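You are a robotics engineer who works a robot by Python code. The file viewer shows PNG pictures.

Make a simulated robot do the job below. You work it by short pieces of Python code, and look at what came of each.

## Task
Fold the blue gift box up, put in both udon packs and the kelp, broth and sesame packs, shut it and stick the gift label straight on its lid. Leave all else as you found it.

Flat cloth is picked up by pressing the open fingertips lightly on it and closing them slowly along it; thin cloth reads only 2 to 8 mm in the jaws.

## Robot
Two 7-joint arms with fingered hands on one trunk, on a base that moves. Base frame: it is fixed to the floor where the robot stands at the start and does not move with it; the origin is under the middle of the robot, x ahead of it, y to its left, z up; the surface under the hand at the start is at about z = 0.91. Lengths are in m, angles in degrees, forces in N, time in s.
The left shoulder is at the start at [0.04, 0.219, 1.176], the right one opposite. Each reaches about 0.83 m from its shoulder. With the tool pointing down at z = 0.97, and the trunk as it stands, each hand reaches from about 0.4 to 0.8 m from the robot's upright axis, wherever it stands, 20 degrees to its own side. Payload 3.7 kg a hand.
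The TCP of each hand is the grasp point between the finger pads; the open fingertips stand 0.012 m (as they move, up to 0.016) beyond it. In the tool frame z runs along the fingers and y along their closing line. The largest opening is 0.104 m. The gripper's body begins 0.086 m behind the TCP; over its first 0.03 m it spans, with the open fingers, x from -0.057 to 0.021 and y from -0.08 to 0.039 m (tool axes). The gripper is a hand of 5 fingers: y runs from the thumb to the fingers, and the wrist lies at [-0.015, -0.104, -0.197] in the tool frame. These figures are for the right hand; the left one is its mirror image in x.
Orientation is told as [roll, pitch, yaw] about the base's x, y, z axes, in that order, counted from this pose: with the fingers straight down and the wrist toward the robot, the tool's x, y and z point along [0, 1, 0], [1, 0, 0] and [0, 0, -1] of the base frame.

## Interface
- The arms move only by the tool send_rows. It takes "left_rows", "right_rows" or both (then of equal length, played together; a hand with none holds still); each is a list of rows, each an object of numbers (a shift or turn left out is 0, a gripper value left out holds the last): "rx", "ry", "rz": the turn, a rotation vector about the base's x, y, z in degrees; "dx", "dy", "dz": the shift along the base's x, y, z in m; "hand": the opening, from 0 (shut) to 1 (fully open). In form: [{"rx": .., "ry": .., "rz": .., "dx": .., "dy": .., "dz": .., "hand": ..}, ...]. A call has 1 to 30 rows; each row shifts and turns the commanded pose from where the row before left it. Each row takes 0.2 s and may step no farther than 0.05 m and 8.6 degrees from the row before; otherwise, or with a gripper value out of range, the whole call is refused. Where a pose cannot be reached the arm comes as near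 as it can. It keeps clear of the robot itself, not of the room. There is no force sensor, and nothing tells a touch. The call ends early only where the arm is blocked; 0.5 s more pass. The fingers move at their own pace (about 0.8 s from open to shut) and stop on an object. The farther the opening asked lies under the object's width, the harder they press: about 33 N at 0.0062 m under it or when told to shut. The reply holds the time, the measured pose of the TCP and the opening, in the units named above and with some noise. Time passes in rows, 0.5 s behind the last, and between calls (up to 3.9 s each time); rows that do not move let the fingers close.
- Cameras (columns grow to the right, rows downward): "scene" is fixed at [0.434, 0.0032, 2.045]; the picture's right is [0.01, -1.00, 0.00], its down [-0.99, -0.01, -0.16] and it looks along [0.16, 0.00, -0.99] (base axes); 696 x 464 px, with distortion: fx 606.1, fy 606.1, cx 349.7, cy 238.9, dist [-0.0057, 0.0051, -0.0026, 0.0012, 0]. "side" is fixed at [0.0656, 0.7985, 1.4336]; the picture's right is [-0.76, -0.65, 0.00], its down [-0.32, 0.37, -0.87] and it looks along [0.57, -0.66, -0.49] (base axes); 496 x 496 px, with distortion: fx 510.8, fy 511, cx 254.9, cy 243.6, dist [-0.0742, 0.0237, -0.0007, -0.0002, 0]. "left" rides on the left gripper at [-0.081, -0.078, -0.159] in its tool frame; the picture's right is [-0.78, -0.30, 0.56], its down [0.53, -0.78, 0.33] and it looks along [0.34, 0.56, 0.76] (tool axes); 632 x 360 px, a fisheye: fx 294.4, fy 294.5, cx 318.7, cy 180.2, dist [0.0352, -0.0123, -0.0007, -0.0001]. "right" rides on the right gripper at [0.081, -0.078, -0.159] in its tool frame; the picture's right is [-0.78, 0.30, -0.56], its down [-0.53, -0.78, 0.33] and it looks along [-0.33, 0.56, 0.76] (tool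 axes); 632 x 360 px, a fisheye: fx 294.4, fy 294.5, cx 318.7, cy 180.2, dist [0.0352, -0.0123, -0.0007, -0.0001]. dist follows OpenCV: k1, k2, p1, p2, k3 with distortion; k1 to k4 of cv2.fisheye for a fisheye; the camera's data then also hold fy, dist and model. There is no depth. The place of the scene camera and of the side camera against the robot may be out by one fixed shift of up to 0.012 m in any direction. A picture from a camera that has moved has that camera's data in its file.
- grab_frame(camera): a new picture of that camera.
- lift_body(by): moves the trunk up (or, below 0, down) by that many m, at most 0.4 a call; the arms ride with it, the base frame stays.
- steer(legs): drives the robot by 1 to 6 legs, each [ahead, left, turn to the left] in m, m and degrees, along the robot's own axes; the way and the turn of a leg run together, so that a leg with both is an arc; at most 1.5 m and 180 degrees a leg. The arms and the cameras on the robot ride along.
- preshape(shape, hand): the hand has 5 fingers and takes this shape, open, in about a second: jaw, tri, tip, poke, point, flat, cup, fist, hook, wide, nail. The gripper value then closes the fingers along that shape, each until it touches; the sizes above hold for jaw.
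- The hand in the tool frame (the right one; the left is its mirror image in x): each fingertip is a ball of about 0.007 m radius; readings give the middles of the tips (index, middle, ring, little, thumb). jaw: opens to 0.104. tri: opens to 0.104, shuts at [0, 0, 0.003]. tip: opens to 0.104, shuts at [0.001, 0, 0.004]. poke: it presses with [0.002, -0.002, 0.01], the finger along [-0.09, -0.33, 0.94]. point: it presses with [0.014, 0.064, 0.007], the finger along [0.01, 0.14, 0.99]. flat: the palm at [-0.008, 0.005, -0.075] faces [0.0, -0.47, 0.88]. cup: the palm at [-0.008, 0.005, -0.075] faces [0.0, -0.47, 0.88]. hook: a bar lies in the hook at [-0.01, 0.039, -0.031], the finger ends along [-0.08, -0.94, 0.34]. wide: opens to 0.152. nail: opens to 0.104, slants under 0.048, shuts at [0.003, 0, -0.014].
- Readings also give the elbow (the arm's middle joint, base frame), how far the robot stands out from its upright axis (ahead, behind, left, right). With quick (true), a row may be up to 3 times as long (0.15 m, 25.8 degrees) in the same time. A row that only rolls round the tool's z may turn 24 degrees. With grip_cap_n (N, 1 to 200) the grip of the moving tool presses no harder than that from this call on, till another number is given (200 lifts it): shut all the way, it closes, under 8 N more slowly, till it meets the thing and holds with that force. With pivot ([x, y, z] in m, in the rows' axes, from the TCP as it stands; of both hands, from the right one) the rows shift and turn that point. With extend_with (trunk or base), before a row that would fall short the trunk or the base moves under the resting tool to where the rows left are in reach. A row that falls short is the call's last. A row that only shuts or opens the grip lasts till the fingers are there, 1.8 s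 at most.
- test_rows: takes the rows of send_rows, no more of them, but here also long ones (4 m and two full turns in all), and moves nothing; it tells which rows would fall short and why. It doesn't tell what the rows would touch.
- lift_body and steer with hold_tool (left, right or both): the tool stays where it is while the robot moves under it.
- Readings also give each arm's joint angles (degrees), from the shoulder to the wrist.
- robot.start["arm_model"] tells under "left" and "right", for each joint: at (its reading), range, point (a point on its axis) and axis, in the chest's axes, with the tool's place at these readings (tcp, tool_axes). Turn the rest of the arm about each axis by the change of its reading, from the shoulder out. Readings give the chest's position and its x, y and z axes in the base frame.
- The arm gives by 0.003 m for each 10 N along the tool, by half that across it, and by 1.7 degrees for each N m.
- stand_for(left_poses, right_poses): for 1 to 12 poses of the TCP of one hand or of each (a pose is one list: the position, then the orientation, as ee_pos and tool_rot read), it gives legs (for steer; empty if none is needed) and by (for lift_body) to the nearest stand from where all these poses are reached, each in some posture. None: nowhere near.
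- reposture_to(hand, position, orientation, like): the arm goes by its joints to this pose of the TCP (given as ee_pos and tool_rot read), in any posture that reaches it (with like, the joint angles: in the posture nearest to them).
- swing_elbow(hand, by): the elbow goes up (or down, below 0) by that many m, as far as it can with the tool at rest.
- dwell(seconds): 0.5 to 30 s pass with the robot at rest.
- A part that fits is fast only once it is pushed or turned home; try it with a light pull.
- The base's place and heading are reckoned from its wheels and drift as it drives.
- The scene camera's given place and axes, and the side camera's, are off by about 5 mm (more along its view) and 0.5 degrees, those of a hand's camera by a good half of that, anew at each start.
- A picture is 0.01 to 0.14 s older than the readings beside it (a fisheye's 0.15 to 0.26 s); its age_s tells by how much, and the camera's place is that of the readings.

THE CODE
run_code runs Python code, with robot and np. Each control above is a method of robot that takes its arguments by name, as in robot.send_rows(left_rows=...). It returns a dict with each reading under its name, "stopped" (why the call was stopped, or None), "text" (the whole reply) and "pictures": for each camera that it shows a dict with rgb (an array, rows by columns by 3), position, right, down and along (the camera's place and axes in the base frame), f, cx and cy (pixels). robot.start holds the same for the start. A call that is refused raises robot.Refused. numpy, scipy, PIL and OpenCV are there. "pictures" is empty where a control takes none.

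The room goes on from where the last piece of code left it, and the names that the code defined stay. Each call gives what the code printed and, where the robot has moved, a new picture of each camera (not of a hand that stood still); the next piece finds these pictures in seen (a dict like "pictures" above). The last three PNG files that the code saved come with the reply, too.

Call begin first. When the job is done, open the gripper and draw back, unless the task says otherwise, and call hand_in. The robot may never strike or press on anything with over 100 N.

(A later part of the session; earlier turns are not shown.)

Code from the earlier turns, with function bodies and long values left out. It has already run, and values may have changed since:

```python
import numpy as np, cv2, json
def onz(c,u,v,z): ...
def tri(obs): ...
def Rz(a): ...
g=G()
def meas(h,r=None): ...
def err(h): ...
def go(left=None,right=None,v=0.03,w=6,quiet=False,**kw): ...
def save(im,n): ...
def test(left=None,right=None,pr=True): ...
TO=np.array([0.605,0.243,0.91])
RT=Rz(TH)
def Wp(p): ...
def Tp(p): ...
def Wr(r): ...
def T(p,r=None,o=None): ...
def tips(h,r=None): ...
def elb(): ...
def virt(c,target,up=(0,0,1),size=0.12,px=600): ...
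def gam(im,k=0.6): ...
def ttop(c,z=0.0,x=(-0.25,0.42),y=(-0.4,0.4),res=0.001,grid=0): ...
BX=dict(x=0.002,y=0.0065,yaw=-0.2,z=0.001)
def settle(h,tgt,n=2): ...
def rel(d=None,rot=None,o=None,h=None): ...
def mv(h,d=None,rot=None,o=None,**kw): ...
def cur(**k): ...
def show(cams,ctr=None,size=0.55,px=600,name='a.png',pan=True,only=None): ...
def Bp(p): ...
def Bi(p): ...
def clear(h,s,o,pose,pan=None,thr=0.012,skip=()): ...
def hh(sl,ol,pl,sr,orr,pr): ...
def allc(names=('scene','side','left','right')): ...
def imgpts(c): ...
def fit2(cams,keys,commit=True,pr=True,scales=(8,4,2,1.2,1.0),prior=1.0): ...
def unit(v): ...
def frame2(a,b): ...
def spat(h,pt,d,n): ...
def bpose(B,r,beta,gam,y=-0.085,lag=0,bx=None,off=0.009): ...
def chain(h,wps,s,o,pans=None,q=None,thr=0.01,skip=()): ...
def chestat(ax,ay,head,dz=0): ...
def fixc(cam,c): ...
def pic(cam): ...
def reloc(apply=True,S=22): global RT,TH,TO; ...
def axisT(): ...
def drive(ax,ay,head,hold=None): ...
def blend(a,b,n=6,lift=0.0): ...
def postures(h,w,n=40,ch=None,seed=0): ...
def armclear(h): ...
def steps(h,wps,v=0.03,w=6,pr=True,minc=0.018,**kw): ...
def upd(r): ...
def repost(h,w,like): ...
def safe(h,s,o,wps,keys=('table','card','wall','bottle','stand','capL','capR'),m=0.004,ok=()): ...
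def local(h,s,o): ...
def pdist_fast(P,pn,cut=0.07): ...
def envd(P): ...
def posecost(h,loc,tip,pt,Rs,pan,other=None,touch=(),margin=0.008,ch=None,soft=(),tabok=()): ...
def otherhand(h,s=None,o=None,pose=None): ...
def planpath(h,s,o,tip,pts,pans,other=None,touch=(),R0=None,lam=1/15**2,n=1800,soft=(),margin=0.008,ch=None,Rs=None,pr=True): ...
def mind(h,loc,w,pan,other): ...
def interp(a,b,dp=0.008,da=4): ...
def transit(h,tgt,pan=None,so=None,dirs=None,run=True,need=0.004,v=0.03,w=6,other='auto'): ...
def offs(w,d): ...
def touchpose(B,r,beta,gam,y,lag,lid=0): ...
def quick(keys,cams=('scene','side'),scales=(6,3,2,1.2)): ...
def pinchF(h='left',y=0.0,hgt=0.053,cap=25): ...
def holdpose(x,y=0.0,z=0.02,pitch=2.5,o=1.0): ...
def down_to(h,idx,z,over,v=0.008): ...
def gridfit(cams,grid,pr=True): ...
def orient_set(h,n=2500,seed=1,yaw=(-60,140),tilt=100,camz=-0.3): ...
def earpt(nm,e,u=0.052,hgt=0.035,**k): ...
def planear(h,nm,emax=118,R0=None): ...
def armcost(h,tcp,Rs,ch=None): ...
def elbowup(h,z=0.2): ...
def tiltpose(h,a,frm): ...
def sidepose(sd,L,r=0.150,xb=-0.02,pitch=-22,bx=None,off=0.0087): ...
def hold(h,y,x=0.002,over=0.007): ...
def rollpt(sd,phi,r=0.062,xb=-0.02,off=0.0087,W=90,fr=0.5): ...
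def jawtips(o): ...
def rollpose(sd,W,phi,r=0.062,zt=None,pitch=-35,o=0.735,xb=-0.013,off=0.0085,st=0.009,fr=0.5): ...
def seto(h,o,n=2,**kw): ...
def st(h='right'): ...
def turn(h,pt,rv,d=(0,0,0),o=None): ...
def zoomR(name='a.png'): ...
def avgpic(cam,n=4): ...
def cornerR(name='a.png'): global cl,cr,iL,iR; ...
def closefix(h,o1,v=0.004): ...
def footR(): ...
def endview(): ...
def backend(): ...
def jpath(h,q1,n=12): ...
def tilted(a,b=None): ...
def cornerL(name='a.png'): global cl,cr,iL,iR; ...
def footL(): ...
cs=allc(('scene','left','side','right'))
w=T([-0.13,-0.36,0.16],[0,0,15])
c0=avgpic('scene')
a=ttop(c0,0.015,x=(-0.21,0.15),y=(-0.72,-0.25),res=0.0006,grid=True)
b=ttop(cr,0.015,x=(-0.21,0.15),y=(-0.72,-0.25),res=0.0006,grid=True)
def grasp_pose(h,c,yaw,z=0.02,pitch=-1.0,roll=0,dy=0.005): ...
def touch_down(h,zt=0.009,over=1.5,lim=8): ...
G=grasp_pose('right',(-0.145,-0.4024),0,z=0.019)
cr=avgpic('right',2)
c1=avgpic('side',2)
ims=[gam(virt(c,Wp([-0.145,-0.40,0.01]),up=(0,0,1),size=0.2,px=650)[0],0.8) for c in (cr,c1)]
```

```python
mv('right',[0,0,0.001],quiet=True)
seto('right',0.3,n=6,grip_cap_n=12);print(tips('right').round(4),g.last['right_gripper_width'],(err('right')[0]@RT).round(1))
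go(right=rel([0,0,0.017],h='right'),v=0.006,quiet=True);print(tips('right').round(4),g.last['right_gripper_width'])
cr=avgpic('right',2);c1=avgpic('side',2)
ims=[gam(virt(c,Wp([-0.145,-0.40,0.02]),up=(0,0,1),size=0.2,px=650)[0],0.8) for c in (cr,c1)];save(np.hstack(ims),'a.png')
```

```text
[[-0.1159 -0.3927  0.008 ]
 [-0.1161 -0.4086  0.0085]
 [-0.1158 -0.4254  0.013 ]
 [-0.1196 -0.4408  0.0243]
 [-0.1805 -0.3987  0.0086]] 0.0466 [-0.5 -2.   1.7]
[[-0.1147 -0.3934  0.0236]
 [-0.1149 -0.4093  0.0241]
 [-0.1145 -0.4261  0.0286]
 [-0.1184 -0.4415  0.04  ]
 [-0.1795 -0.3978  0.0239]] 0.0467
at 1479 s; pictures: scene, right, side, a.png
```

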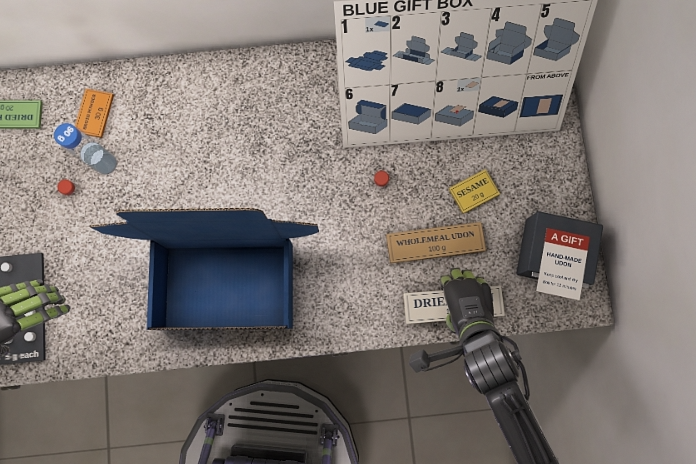

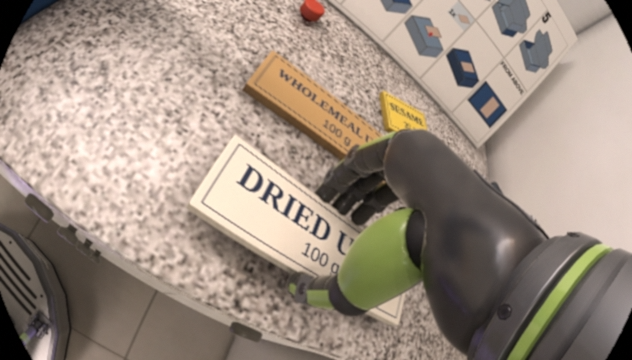

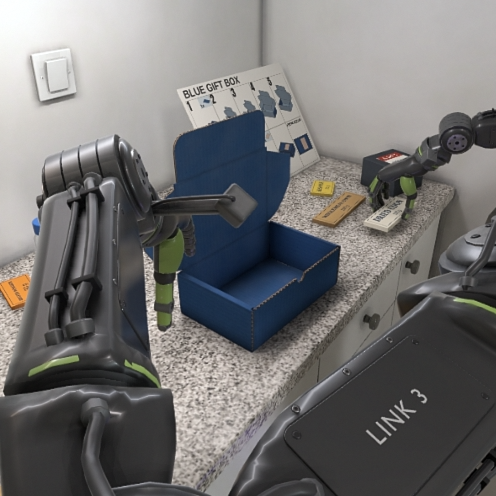

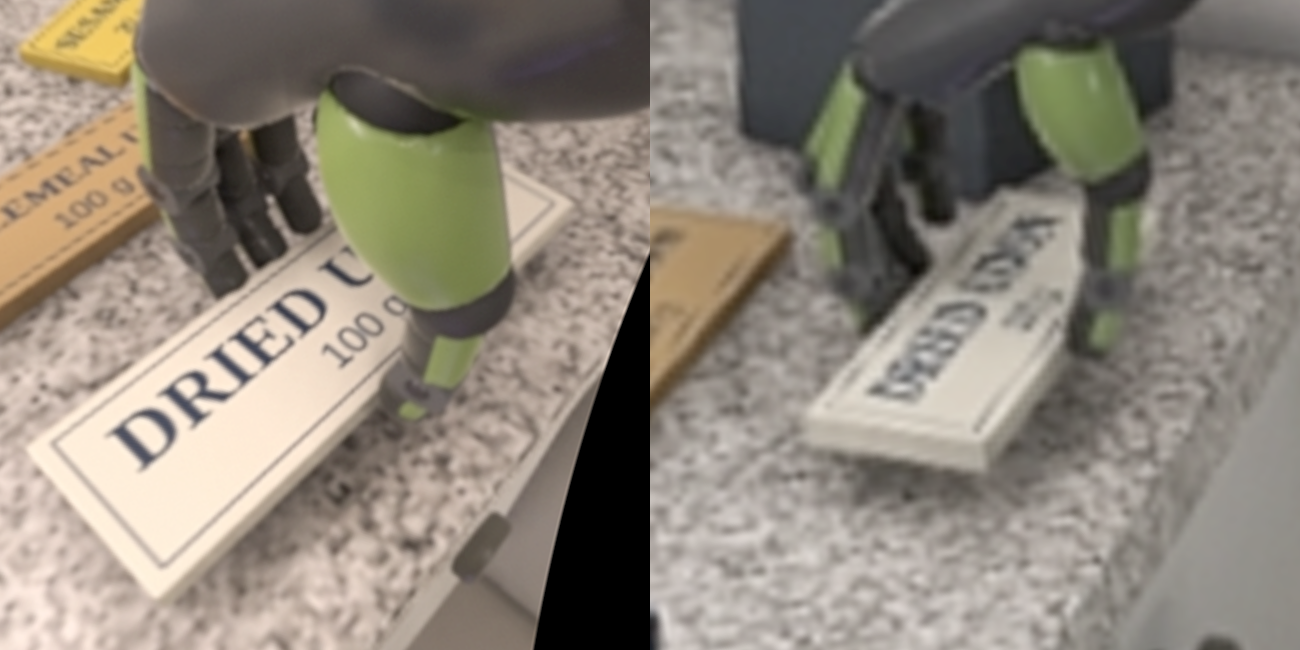

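```python
cs=allc(('scene','side','left'));fit2(cs,['x','y','yaw'],scales=(4,2,1.2))
def placepose(h,x,y,z,pitch=-1.0,yaw=0): return T(Bp([x,y,z]),[0,pitch,BX['yaw']+yaw],None)
for x in (-0.004,0.0,0.004,0.008):
    print(x,clear('right','jaw',0.48,placepose('right',x,0.005,0.014),cur(),thr=0.02,skip=('base',)),clear('right','jaw',0.62,placepose('right',x,0.005,0.014),cur(),thr=0.02,skip=('base',)))
p=Tp(g.cmd['right'][0])
W1=[T([p[0],p[1],0.13],[0,-1,0]),placepose('right',-0.03,-0.22,0.13),placepose('right',-0.02,0.005,0.13),placepose('right',0.0,0.005,0.11)]
t_=test(right=W1+[placepose('right',0,0.005,0.014)],pr=False);print(t_[:50]);assert 'every row' in t_
for w in W1: print(hh('jaw',1,meas('left'),'jaw',0.48,w))
steps('right',W1,v=0.025)
cs=allc(('scene','side','right'));fit2(cs,['x','y','yaw'],scales=(4,2,1.2));show(cs,size=0.4)
```

```text
fit {'x': -0.0717, 'y': 0.0079, 'yaw': -4.7} inl [0.59, 0.76, 0.68]
-0.004 {'F': 'th1:16 th2:17 th3:20', 'B': 'mid2:19 mid1:19', 'table': 'th3:3 mid3:3 idx3:3'} {'F': 'th3:16 th2:16 th1:16', 'B': 'mid2:16 mid1:16', 'table': 'th3:3 mid3:3 idx3:4'}
0.0 {'B': 'mid2:15 mid1:15', 'table': 'th3:3 mid3:3 idx3:3'} {'F': 'th3:20 th2:20 th1:20', 'B': 'mid2:12 mid1:12 mid3:18', 'table': 'th3:3 mid3:3 idx3:4'}
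0.004 {'B': 'mid2:11 mid1:11 ring1:17', 'table': 'th3:3 mid3:3 idx3:3'} {'B': 'mid2:8 mid1:8 mid3:14', 'lid': 'mid1:19', 'table': 'th3:3 mid3:3 idx3:4'}
0.008 {'B': 'mid2:7 mid1:7 ring1:13', 'lid': 'mid1:18', 'table': 'th3:3 mid3:3 idx3:3'} {'B': 'mid2:4 mid1:4 mid3:10', 'lid': 'mid1:15 ring1:19', 'table': 'th3:3 mid3:3 idx3:4'}
every row is in reach
right fingertips at the last
(514, 'idx3', 'cam')
(322, 'idx2', 'cam')
(109, 'idx1', 'cam')
(99, 'idx2', 'cam')
[ 74.  81. -70. 110.  76. -59.  21.] [-0.54 -0.48  0.3 ] (np.float64(0.277), np.float64(0.164)) [-0.5 -1.1  1.7] [-0.1  0.1 -0.2]
[ 78.  56. -72. 124.  55. -81.  60.] [-0.41 -0.45  0.28] (np.float64(0.261), np.float64(0.2)) [ 0.1 -2.7  0.3] [-0.  -0.   0.1]
[ 81.  14. -78. 109.  46. -98.  81.] [-0.26 -0.28  0.27] (np.float64(0.207), np.float64(0.368)) [ 0.5 -1.7  0.6] [-0.1  0.   0. ]
[ 80.  14. -81. 105.  44. -93.  79.] [-0.26 -0.28  0.26] (np.float64(0.201), np.float64(0.369)) [-0.1 -1.4  1.4] [-0.1  0.   0.1]
fit {'x': -0.0712, 'y': 0.0101, 'yaw': -5.2} inl [0.51, 0.65, 0.55]
at 1496 s; pictures: scene, right, side, a.png
```

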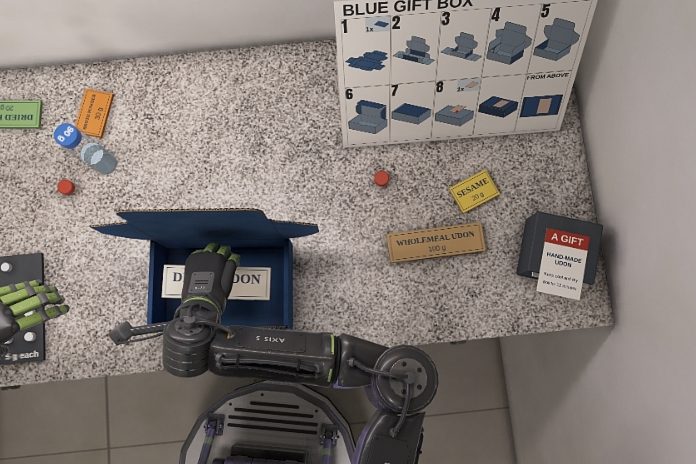

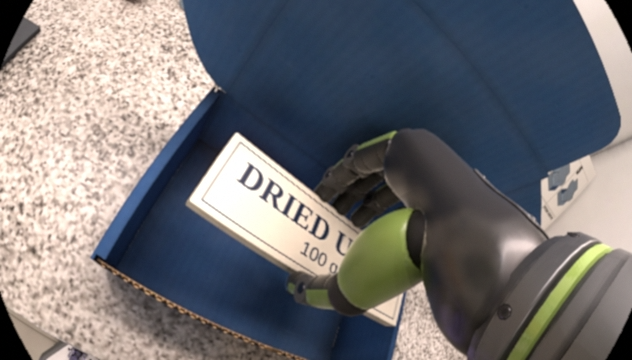

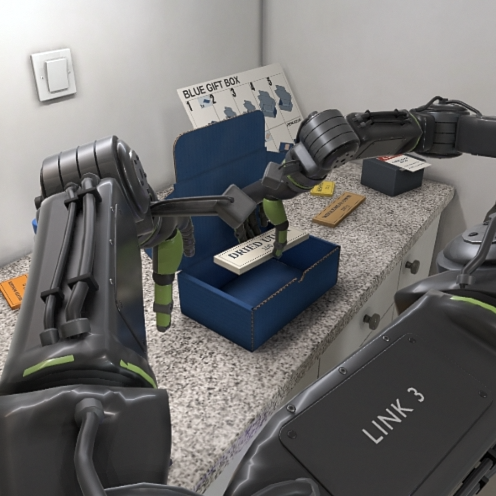

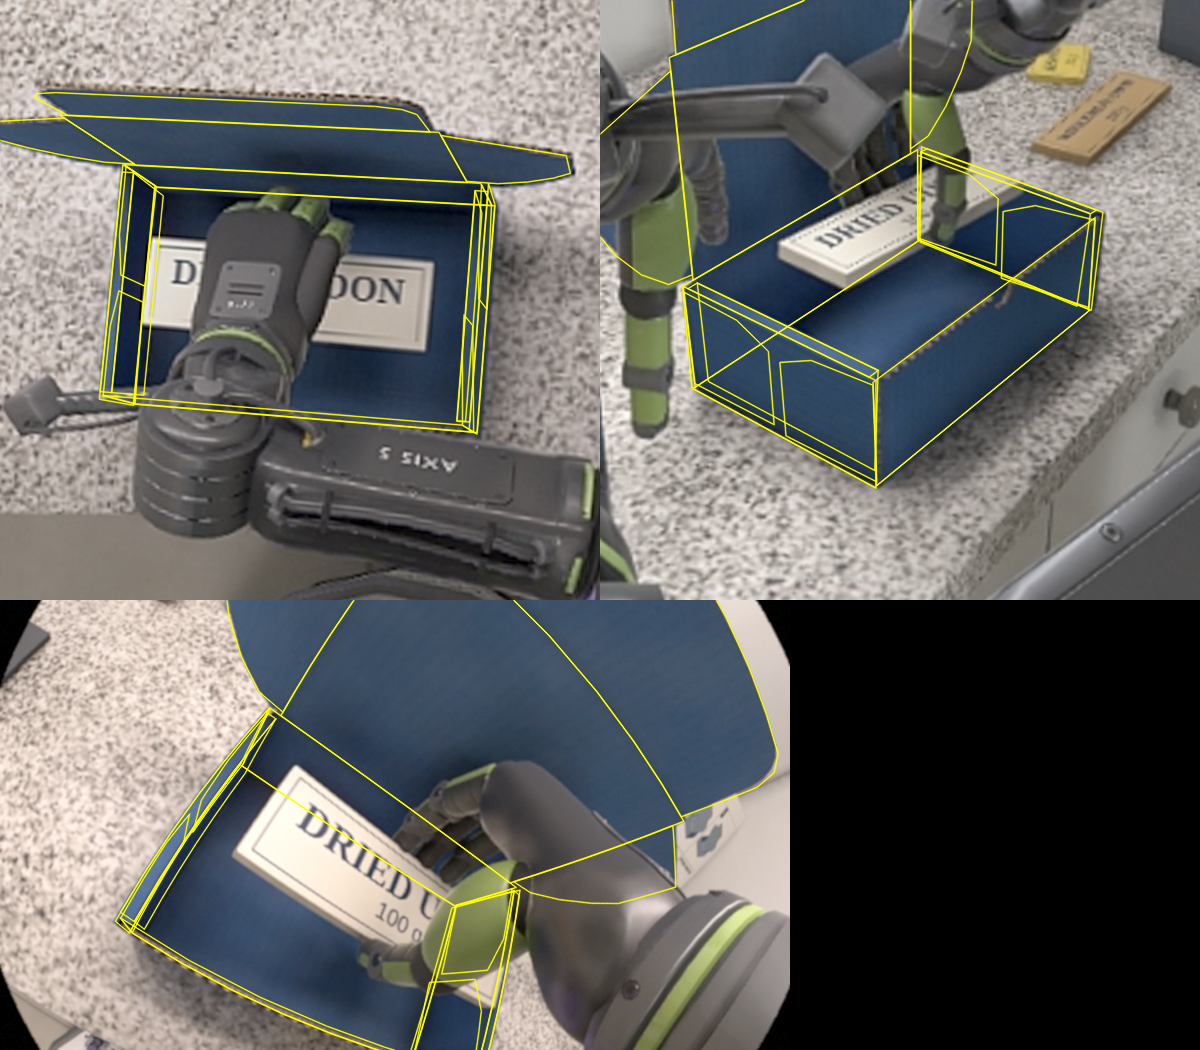

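```python
zt=tips('right')[1][2]+0.003
e=[Bi(Tp(onz(cs[0],u,v,TO[2]+zt))) for u,v in((163.5,282),(270.5,285))];print(np.round(e,4))
mid=(e[0]+e[1])/2;dy=-mid[1]
assert abs(dy)<0.015
G=placepose('right',0.0,0.005+dy,0.022)
steps('right',[G],v=0.015);g.e0=(err('right')[0]@RT)[2]
for i in range(8):
    mv('right',[0,0,-0.0015],quiet=True);t=tips('right')[[0,1,4],2];e_=(err('right')[0]@RT)[2]-g.e0
    print(t.round(4),round(e_,1))
    if t.min()<0.0112 or e_>3.5: break
seto('right',0.62,n=4,grip_cap_n=200);print(Bi(tips('right')).round(4))
go(right=rel([0,0,0.02],h='right'),v=0.008,quiet=True)
go(right=rel([-0.005,0,0.10],h='right'),v=0.025,quiet=True)
steps('right',[placepose('right',-0.03,-0.22,0.14),T([-0.04,-0.38,0.10],[0,-1,1])],v=0.03)
cs=allc(('scene','side','left'));fit2(cs,['x','y','yaw'],scales=(4,2,1.2));show(cs,size=0.4)
```

```text
[[-0.0026  0.0835  0.1107]
 [-0.01   -0.0975  0.1107]]
[ 72.  12. -88. 101.  35. -86.  83.] [-0.27 -0.27  0.22] (np.float64(0.156), np.float64(0.38)) [ 0.9 -1.1  0.6] [-0.1  0.1 -0. ]
[0.0181 0.0186 0.0188] 1.2
[0.016  0.0165 0.0167] 0.6
[0.0143 0.0149 0.0149] 0.4
[0.0124 0.0129 0.0131] -0.0
[0.013  0.0135 0.0137] 2.1
[0.0125 0.013  0.0131] 3.1
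[0.0115 0.012  0.0121] 3.6
[[ 0.0425  0.0168  0.0117]
 [ 0.0424 -0.0007  0.0122]
 [ 0.0424 -0.0175  0.0147]
 [ 0.0435 -0.032   0.0284]
 [-0.0403  0.011   0.0118]]
[ 78.  55. -71. 124.  56. -82.  61.] [-0.4  -0.44  0.28] (np.float64(0.267), np.float64(0.201)) [ 0.1 -2.2 -0.4] [0.3 0.1 0.2]
[ 72.  61. -68.  89.  72. -59.  16.] [-0.44 -0.46  0.27] (np.float64(0.233), np.float64(0.188)) [-0.9 -1.7 -0.2] [0.3 0.1 0.2]
fit {'x': -0.0717, 'y': 0.0082, 'yaw': -4.7} inl [0.46, 0.63, 0.61]
at 1519 s; pictures: scene, right, side, a.png
```

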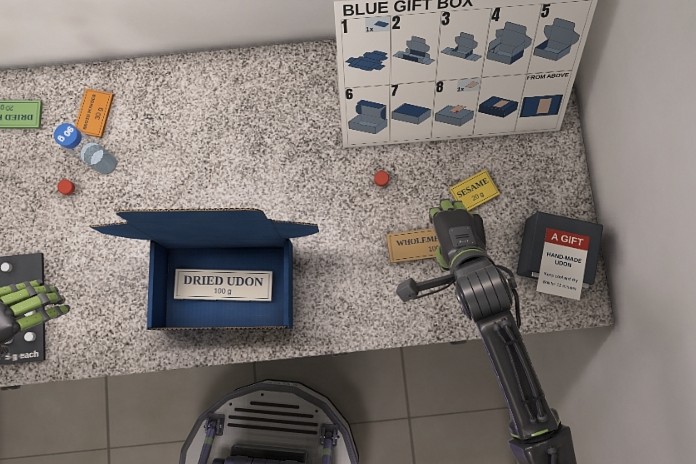

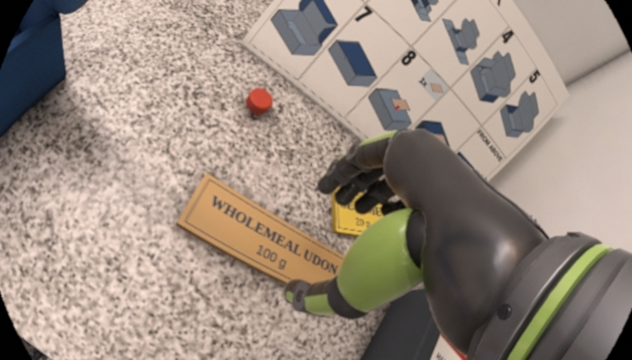

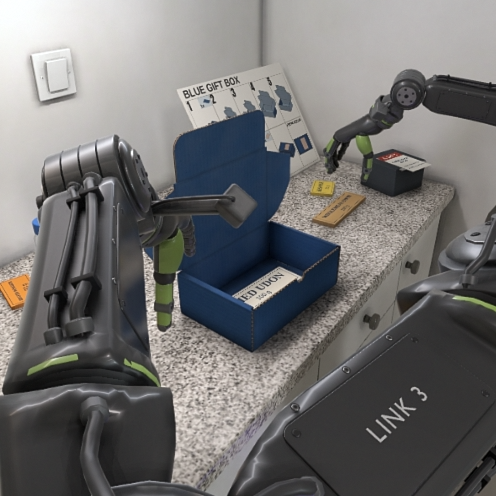

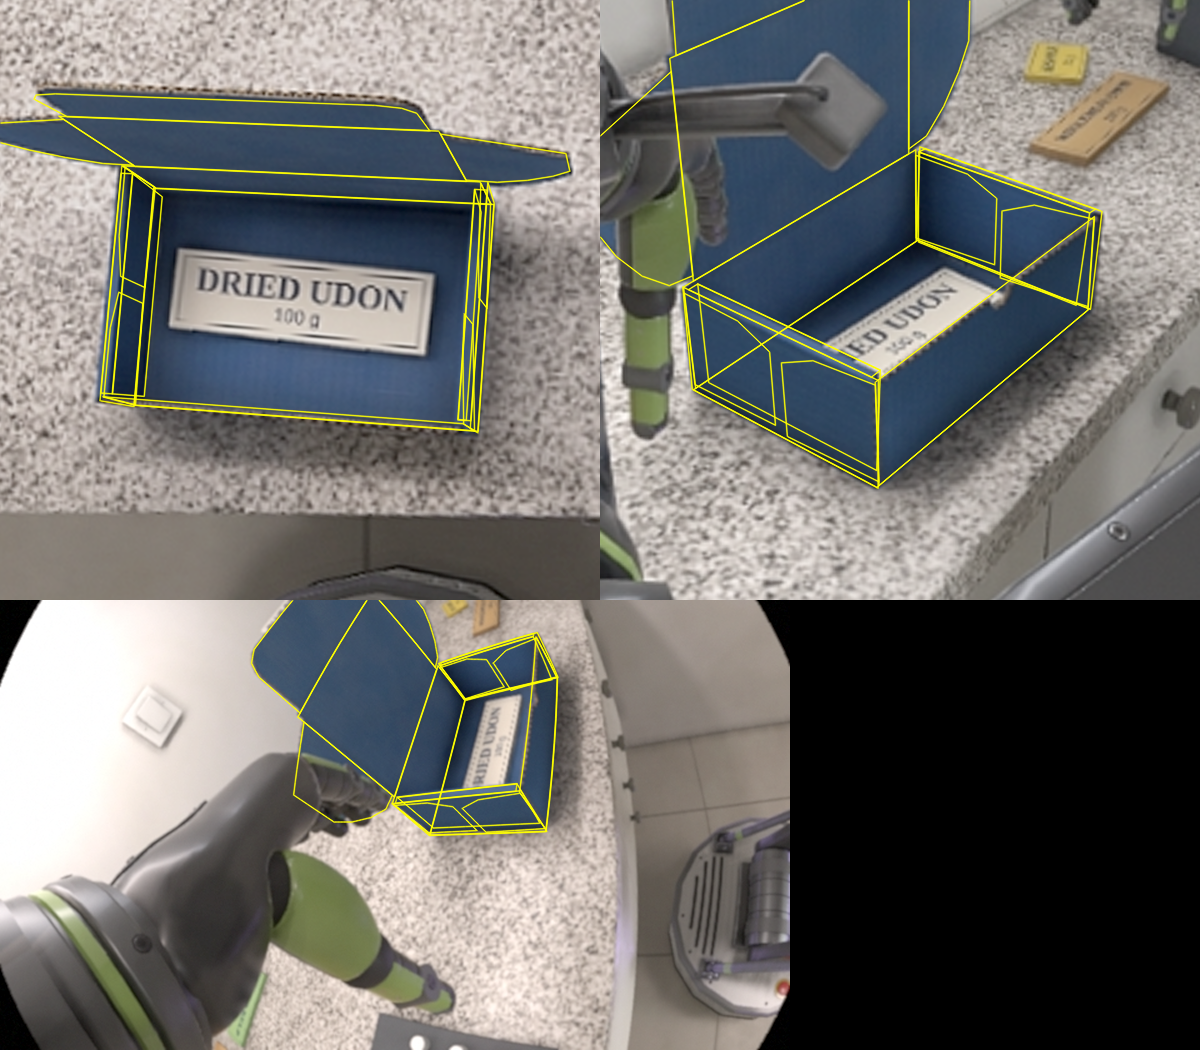

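```python
seto('right',0.72,n=3)
G=grasp_pose('right',(-0.0325,-0.388),1,z=0.018)
print(clear('right','jaw',0.72,G,None,thr=0.03))
steps('right',[G],v=0.02);settle('right',G)
touch_down('right')
mv('right',[0,0,0.001],quiet=True)
seto('right',0.3,n=6,grip_cap_n=12);print(tips('right').round(4),g.last['right_gripper_width'],(err('right')[0]@RT).round(1))
go(right=rel([0,0,0.017],h='right'),v=0.006,quiet=True);print(g.last['right_gripper_width'])
cr=avgpic('right',2);c1=avgpic('side',2)
ims=[gam(virt(c,Wp([-0.032,-0.385,0.02]),up=(0,0,1),size=0.2,px=650)[0],0.8) for c in (cr,c1)];save(np.hstack(ims),'a.png')
```

```text
{'table': 'th3:7 mid3:7 idx3:8'}
[ 67.  58. -74.  83.  69. -48.  16.] [-0.43 -0.45  0.25] (np.float64(0.16), np.float64(0.195)) [-1.5 -1.8  0.5] [0.3 0.1 0.2]
[0.0132 0.0131 0.0123] -0.4
[0.0113 0.0112 0.0104] -0.8
[0.0098 0.0097 0.0089] -0.8
[0.0079 0.0078 0.007 ] -1.2
[[-0.0003 -0.3762  0.0081]
 [-0.0001 -0.3936  0.008 ]
 [-0.0007 -0.4098  0.0125]
 [-0.0038 -0.4256  0.0248]
 [-0.0654 -0.3829  0.0078]] 0.0501 [-1.7 -2.   0.5]
0.0495
at 1537 s; pictures: scene, right, side, a.png
```

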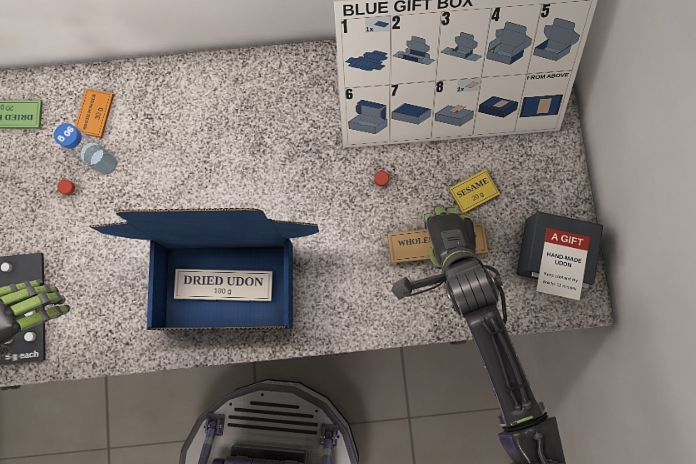

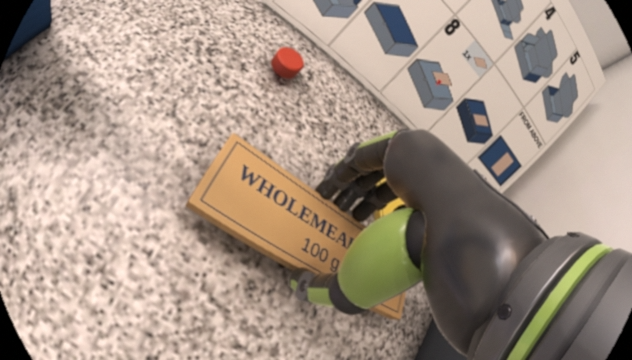

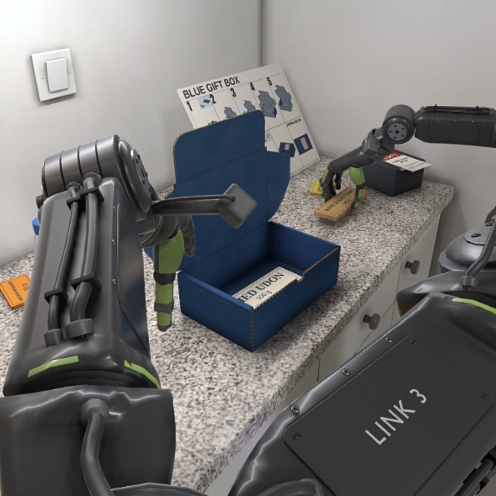

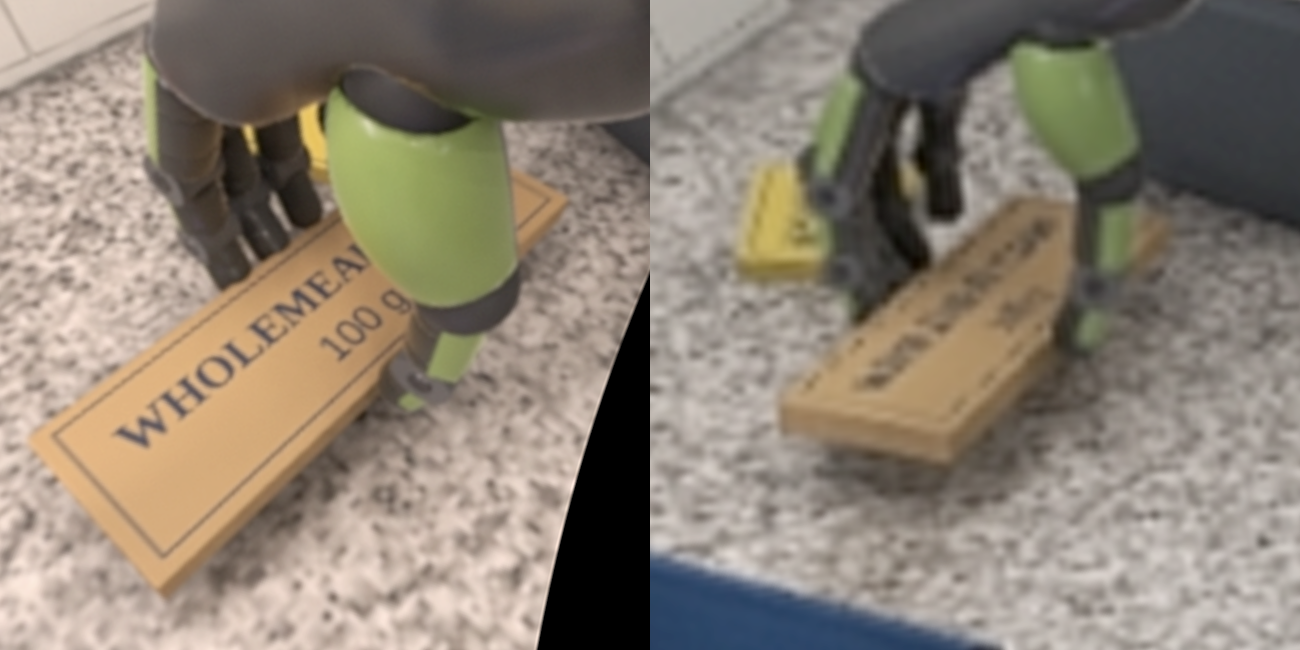

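```python
p=Tp(g.cmd['right'][0])
W1=[T([p[0],p[1],0.13],[0,-1,1]),placepose('right',-0.03,-0.22,0.13),placepose('right',-0.02,0.013,0.13),placepose('right',0.0,0.013,0.11),placepose('right',0.0,0.013,0.036)]
t_=test(right=W1,pr=False);assert 'every row' in t_
steps('right',W1,v=0.025,pr=False);g.e0=(err('right')[0]@RT)[2]
for i in range(10):
    mv('right',[0,0,-0.0015],quiet=True);t=tips('right')[[0,1,4],2];e_=(err('right')[0]@RT)[2]-g.e0
    print(t.round(4),round(e_,1))
    if t.min()<0.0205 or e_>3.0: break
c_=avgpic('right',2)
seto('right',0.62,n=4,grip_cap_n=200)
go(right=rel([0,0,0.02],h='right'),v=0.008,quiet=True)
go(right=rel([-0.005,0,0.10],h='right'),v=0.025,quiet=True)
steps('right',[T([-0.15,-0.22,0.20],[0,-5,10])],v=0.03)
cs=allc(('scene','side','left'));fit2(cs,['x','y','yaw'],scales=(4,2,1.2));show(cs+[pic('right')],size=0.4,pan=False)
```

```text
[0.0325 0.0323 0.0326] 0.3
[0.0315 0.0313 0.0316] 0.8
[0.0291 0.0289 0.0293] -0.1
[0.0288 0.0286 0.0288] 1.0
[0.027  0.0268 0.027 ] 0.7
[0.0258 0.0257 0.0258] 1.0
[0.0243 0.0242 0.0243] 1.0
[0.0241 0.024  0.0241] 2.3
[0.0237 0.0236 0.0237] 3.4
[ 80.  65. -62. 128.  71. -76.  41.] [-0.46 -0.47  0.3 ] (np.float64(0.313), np.float64(0.179)) [ 0.5 -2.4  1.1] [0.1 0.  0.1]
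fit {'x': -0.0716, 'y': 0.0073, 'yaw': -4.7} inl [0.42, 0.66, 0.7]
at 1570 s; pictures: scene, right, side, a.png
```

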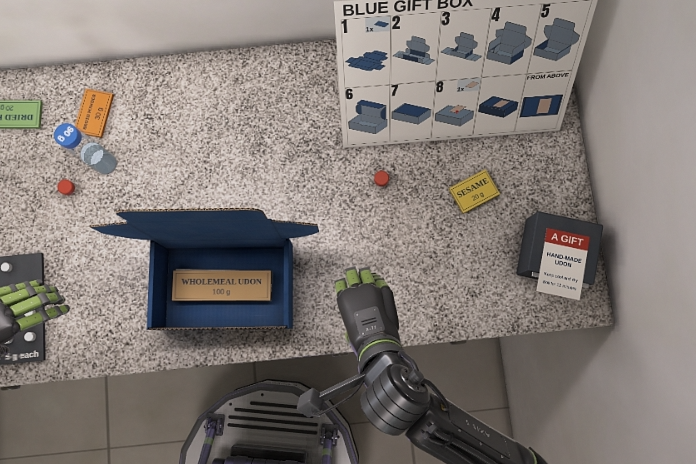

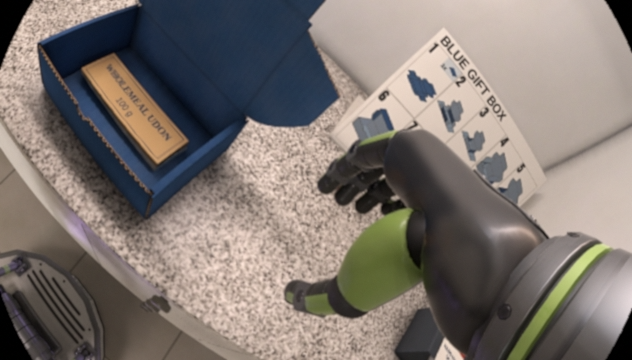

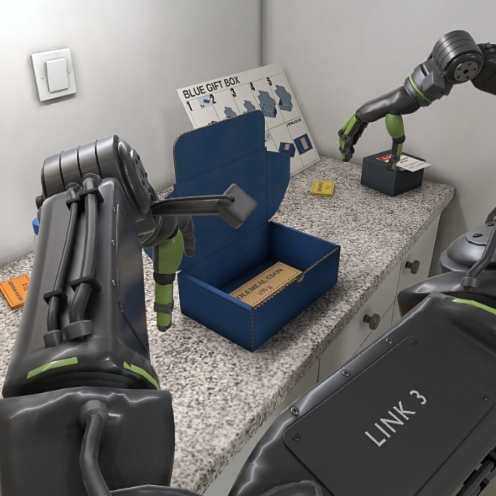

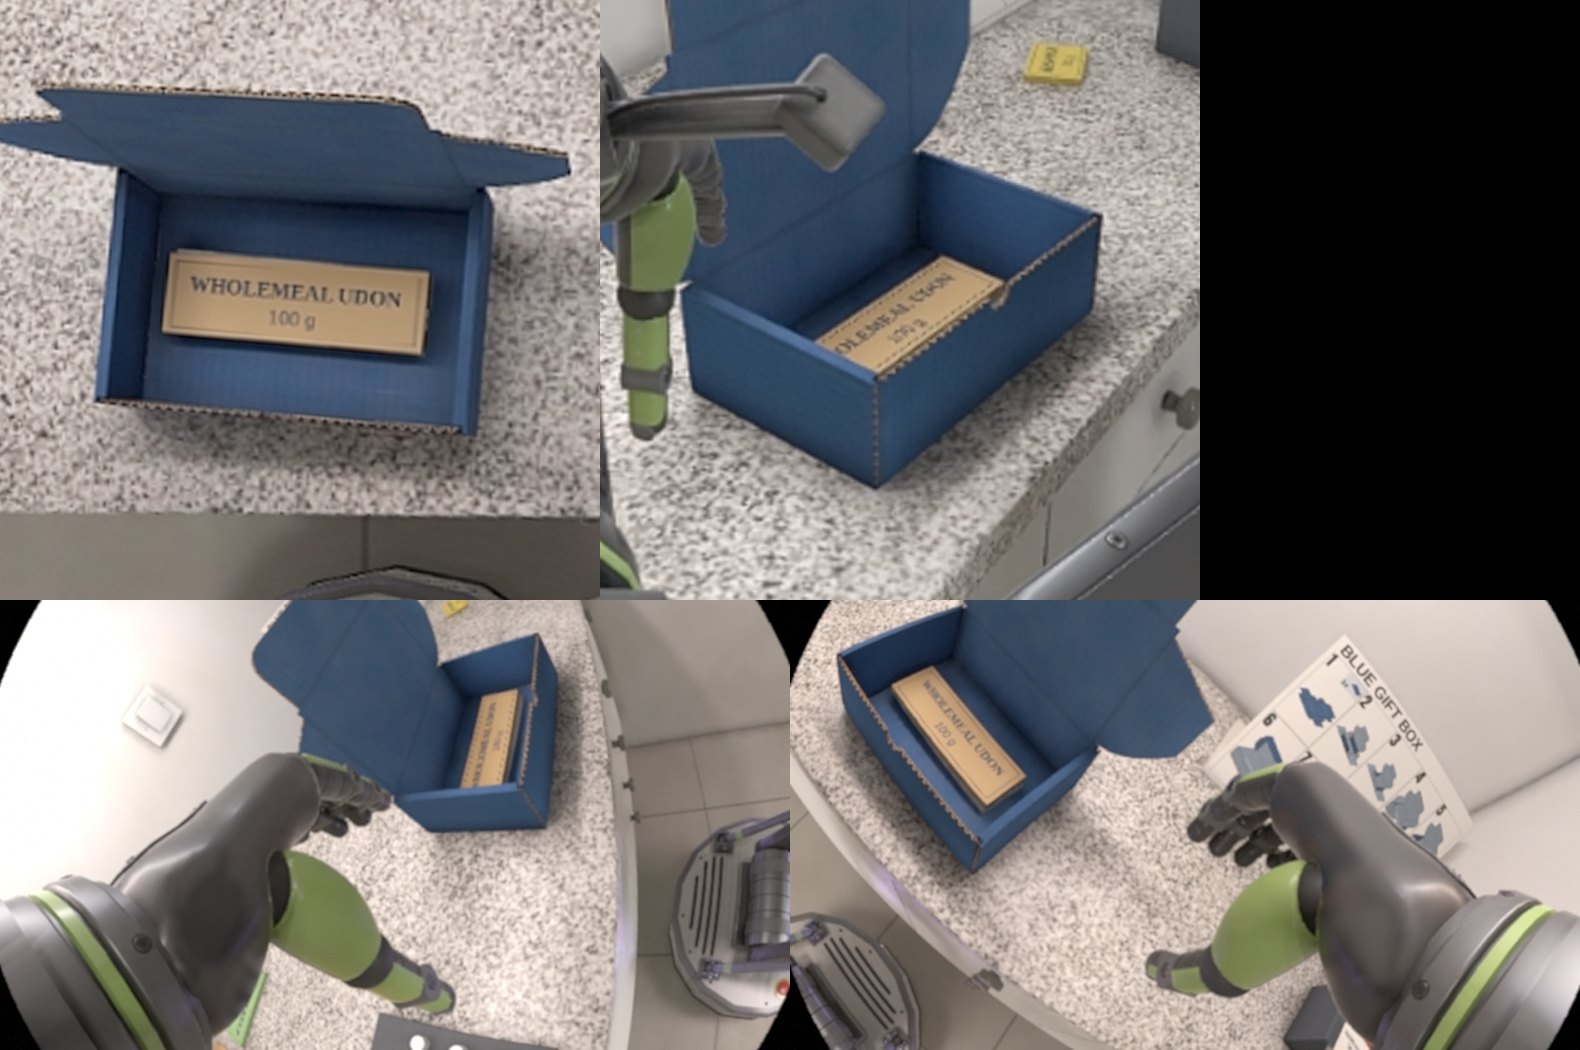

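```python
w=T([0.02,0.42,0.30],[0,-20,15])
t_=test(left=[w],pr=False);print(t_[:80])
transit('left',w,so=('jaw',1),need=0.02)
cA=avgpic('left',2)
w=T([0.05,0.56,0.33],[0,-20,35]);t_=test(left=[w],pr=False);print(t_[:80])
if 'every row' in t_: steps('left',[w])
cB=avgpic('left',2)
save(np.vstack([gam(cv2.resize(c['rgb'],None,fx=2,fy=2,interpolation=cv2.INTER_CUBIC),0.9) for c in (cA,cB)]),'a.png')
```

```text
every row is in reach
left fingertips at the last pose, as now bent (base frame)
transit left (0, 0, 0) (0, 0, 0) arm [0.266 0.914] [ 73.  80. -43. 113.  52. -83.  50.]
every row is in reach
left fingertips at the last pose, as now bent (base frame)
[ 77.  76. -41.  90.  41. -88.  42.] [-0.32  0.55  0.31] (np.float64(0.26), np.float64(0.914)) [ 0.8 -0.7  0.5] [-0.3  0.1 -0.3]
at 1585 s; pictures: scene, left, side, a.png
```

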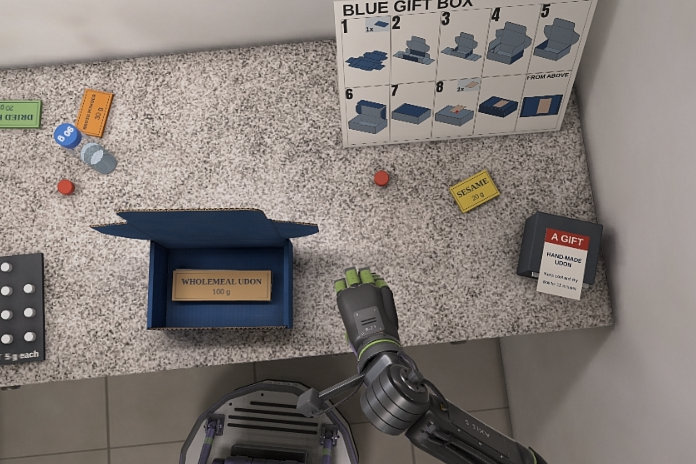

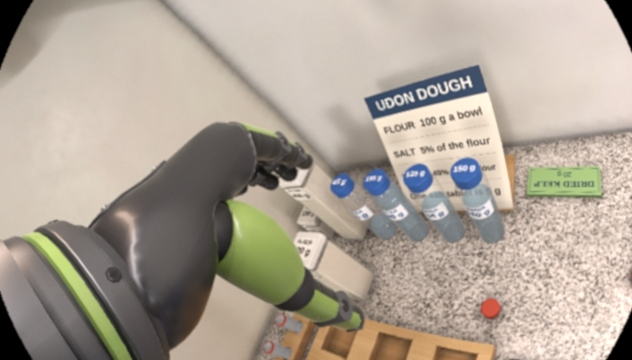

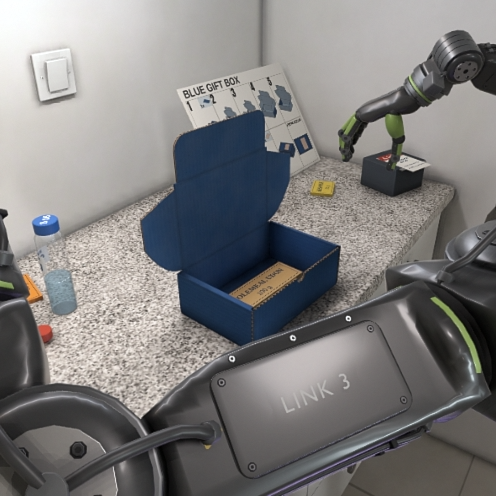

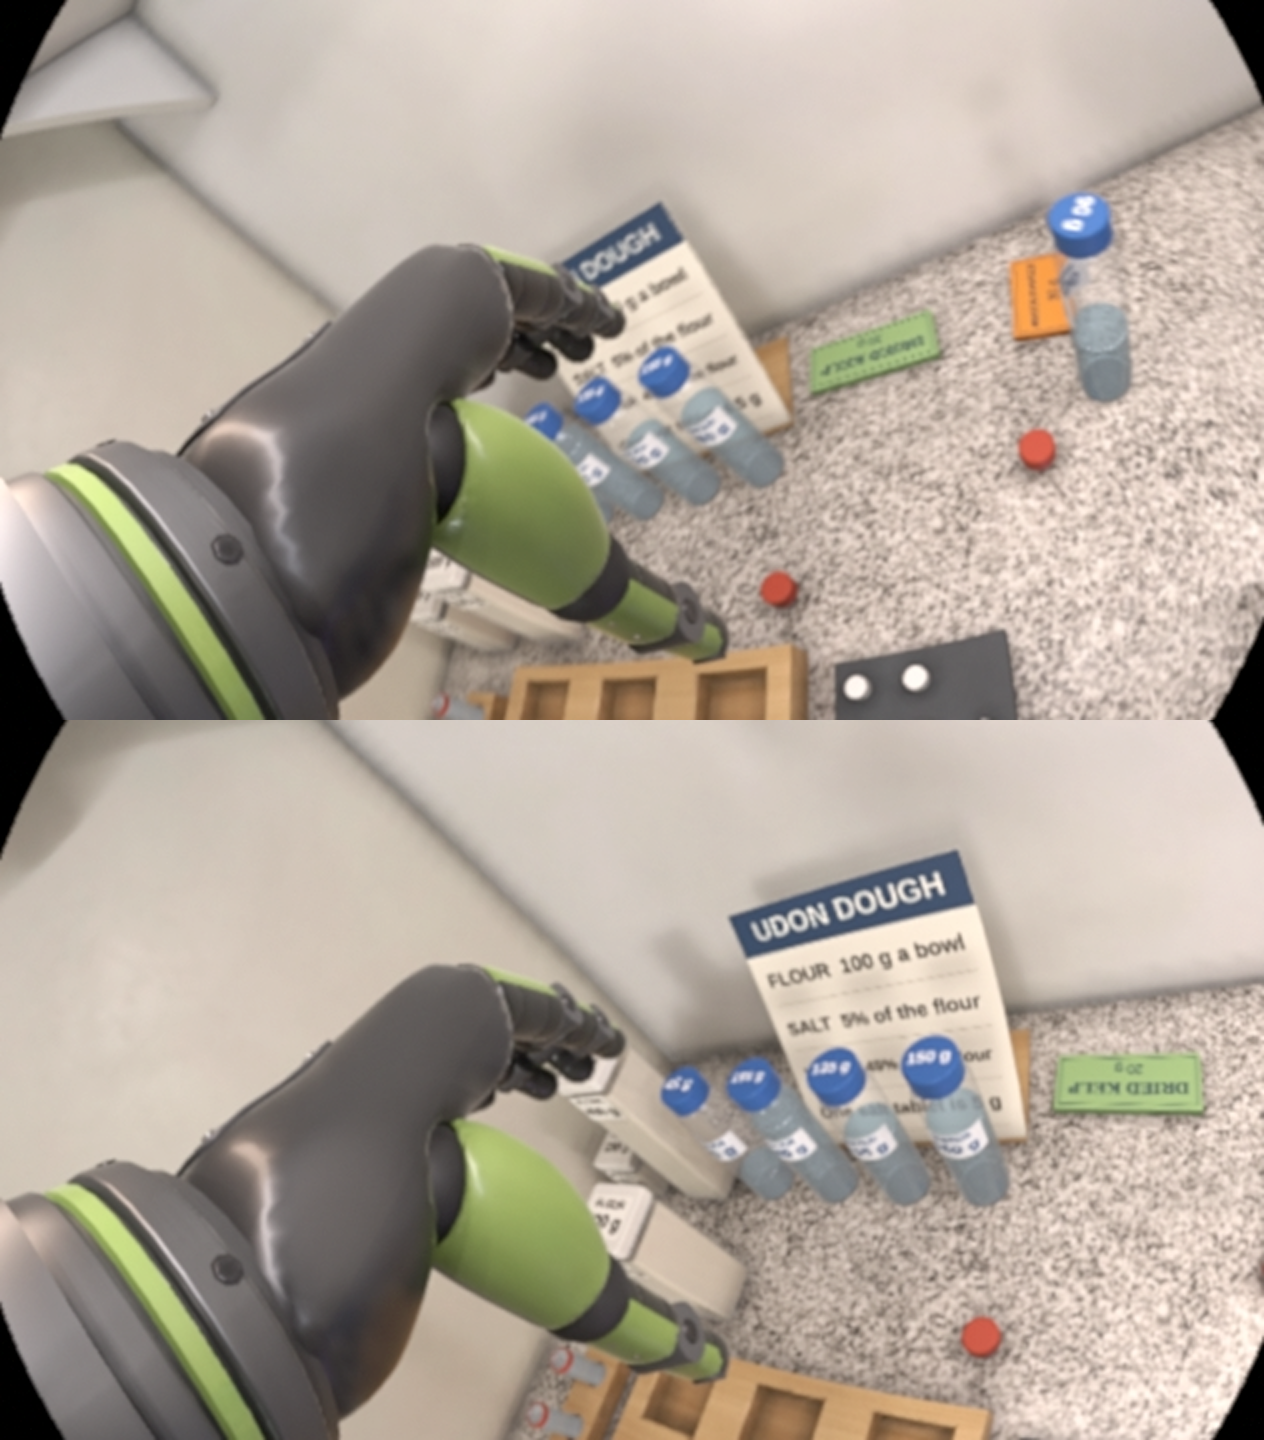

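```python
def t2(a,b):
    p,e=tri([(cA,(a[0]+.5)/2-.5,(a[1]+.5)/2-.5),(cB,(b[0]+.5)/2-.5,(b[1]-720+.5)/2-.5)]);return Tp(p).round(4),e
for nm,a,b in(('cap150',(662,365),(931,1058)),('cap125',(596,395),(835,1068)),('card TR',(661,203),(958,851)),('card BR',(790,425),(1025,1140)),('base back',(787,338),(1029,1030)),('k1',(811,350),(1060,1055)),('k2',(932,312),(1199,1053)),('k3',(941,351),(1203,1106)),('k4',(812,389),(1054,1108)),('redcap',(779,586),(981,1334)),('block',(795,646),(990,1410))): print(nm,*t2(a,b))
c0=avgpic('scene')
ims=[gam(ttop(c,0.008,x=(0.1,0.40),y=(0.15,0.62),res=0.0006,grid=0.05),0.85) for c in (c0,cA)]
save(np.hstack(ims),'a.png')
```

```text
cap150 [0.2251 0.5378 0.1634] [0.0008, 0.0008]
cap125 [0.2247 0.6075 0.1637] [0.0001, 0.0001]
card TR [0.3463 0.503  0.2268] [0.0005, 0.0005]
card BR [0.2524 0.5039 0.0098] [0.0002, 0.0002]
base back [0.3735 0.5032 0.0031] [0.0, 0.0]
k1 [0.3332 0.4731 0.0122] [0.0003, 0.0003]
k2 [0.328  0.3462 0.0013] [0.0003, 0.0003]
k3 [0.2775 0.3499 0.0015] [0.0004, 0.0004]
k4 [0.2826 0.4784 0.0105] [0.0018, 0.0018]
redcap [0.0924 0.5182 0.0136] [0.001, 0.001]
block [0.0375 0.4984 0.0251] [0.0, 0.0]
at 1588 s; pictures: a.png
```

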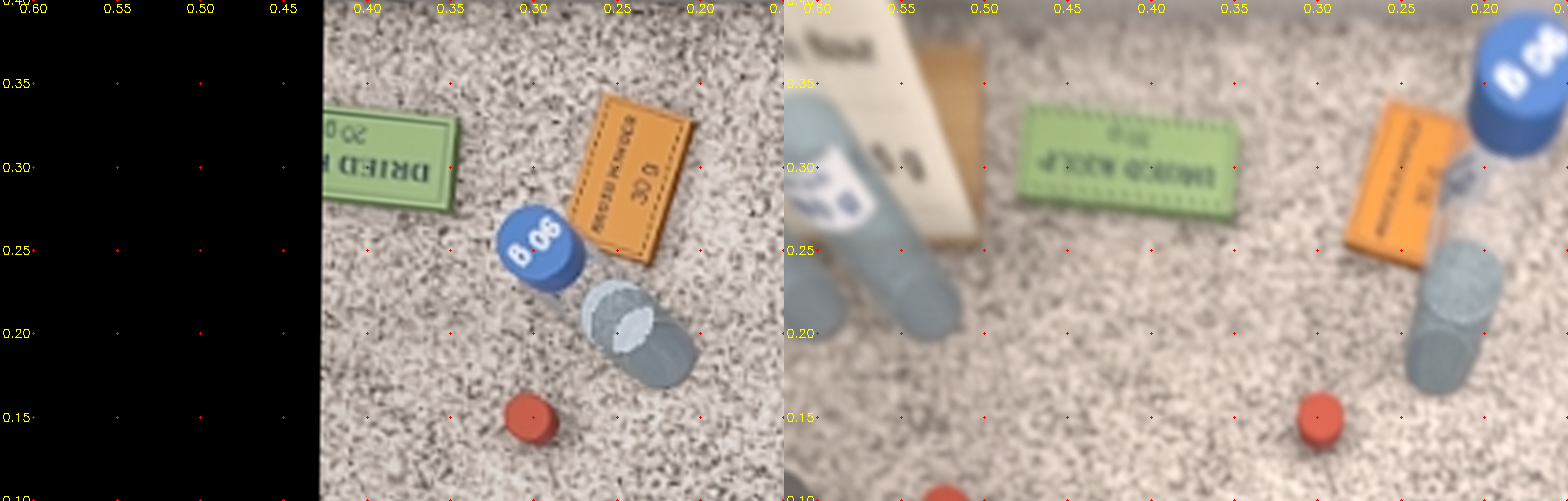

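```python
import inspect
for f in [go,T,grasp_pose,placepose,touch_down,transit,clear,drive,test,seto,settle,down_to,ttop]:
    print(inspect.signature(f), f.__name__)
c=pic('scene'); save(c['rgb'],'s.png')
c2=pic('left'); save(c2['rgb'],'l.png')
c3=pic('side'); save(c3['rgb'],'d.png')
print(axisT())
```

```text
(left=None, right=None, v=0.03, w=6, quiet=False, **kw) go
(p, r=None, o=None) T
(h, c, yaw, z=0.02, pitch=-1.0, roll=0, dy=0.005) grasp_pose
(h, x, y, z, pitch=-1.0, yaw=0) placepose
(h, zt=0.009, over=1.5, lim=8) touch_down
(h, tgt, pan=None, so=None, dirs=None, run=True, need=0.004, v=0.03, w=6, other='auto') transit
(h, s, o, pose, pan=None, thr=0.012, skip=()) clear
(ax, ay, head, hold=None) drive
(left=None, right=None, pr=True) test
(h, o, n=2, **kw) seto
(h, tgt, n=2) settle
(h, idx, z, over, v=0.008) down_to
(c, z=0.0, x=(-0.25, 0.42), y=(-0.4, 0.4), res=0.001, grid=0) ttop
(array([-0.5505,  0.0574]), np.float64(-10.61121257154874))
at 1592 s; pictures: s.png, l.png, d.png
```

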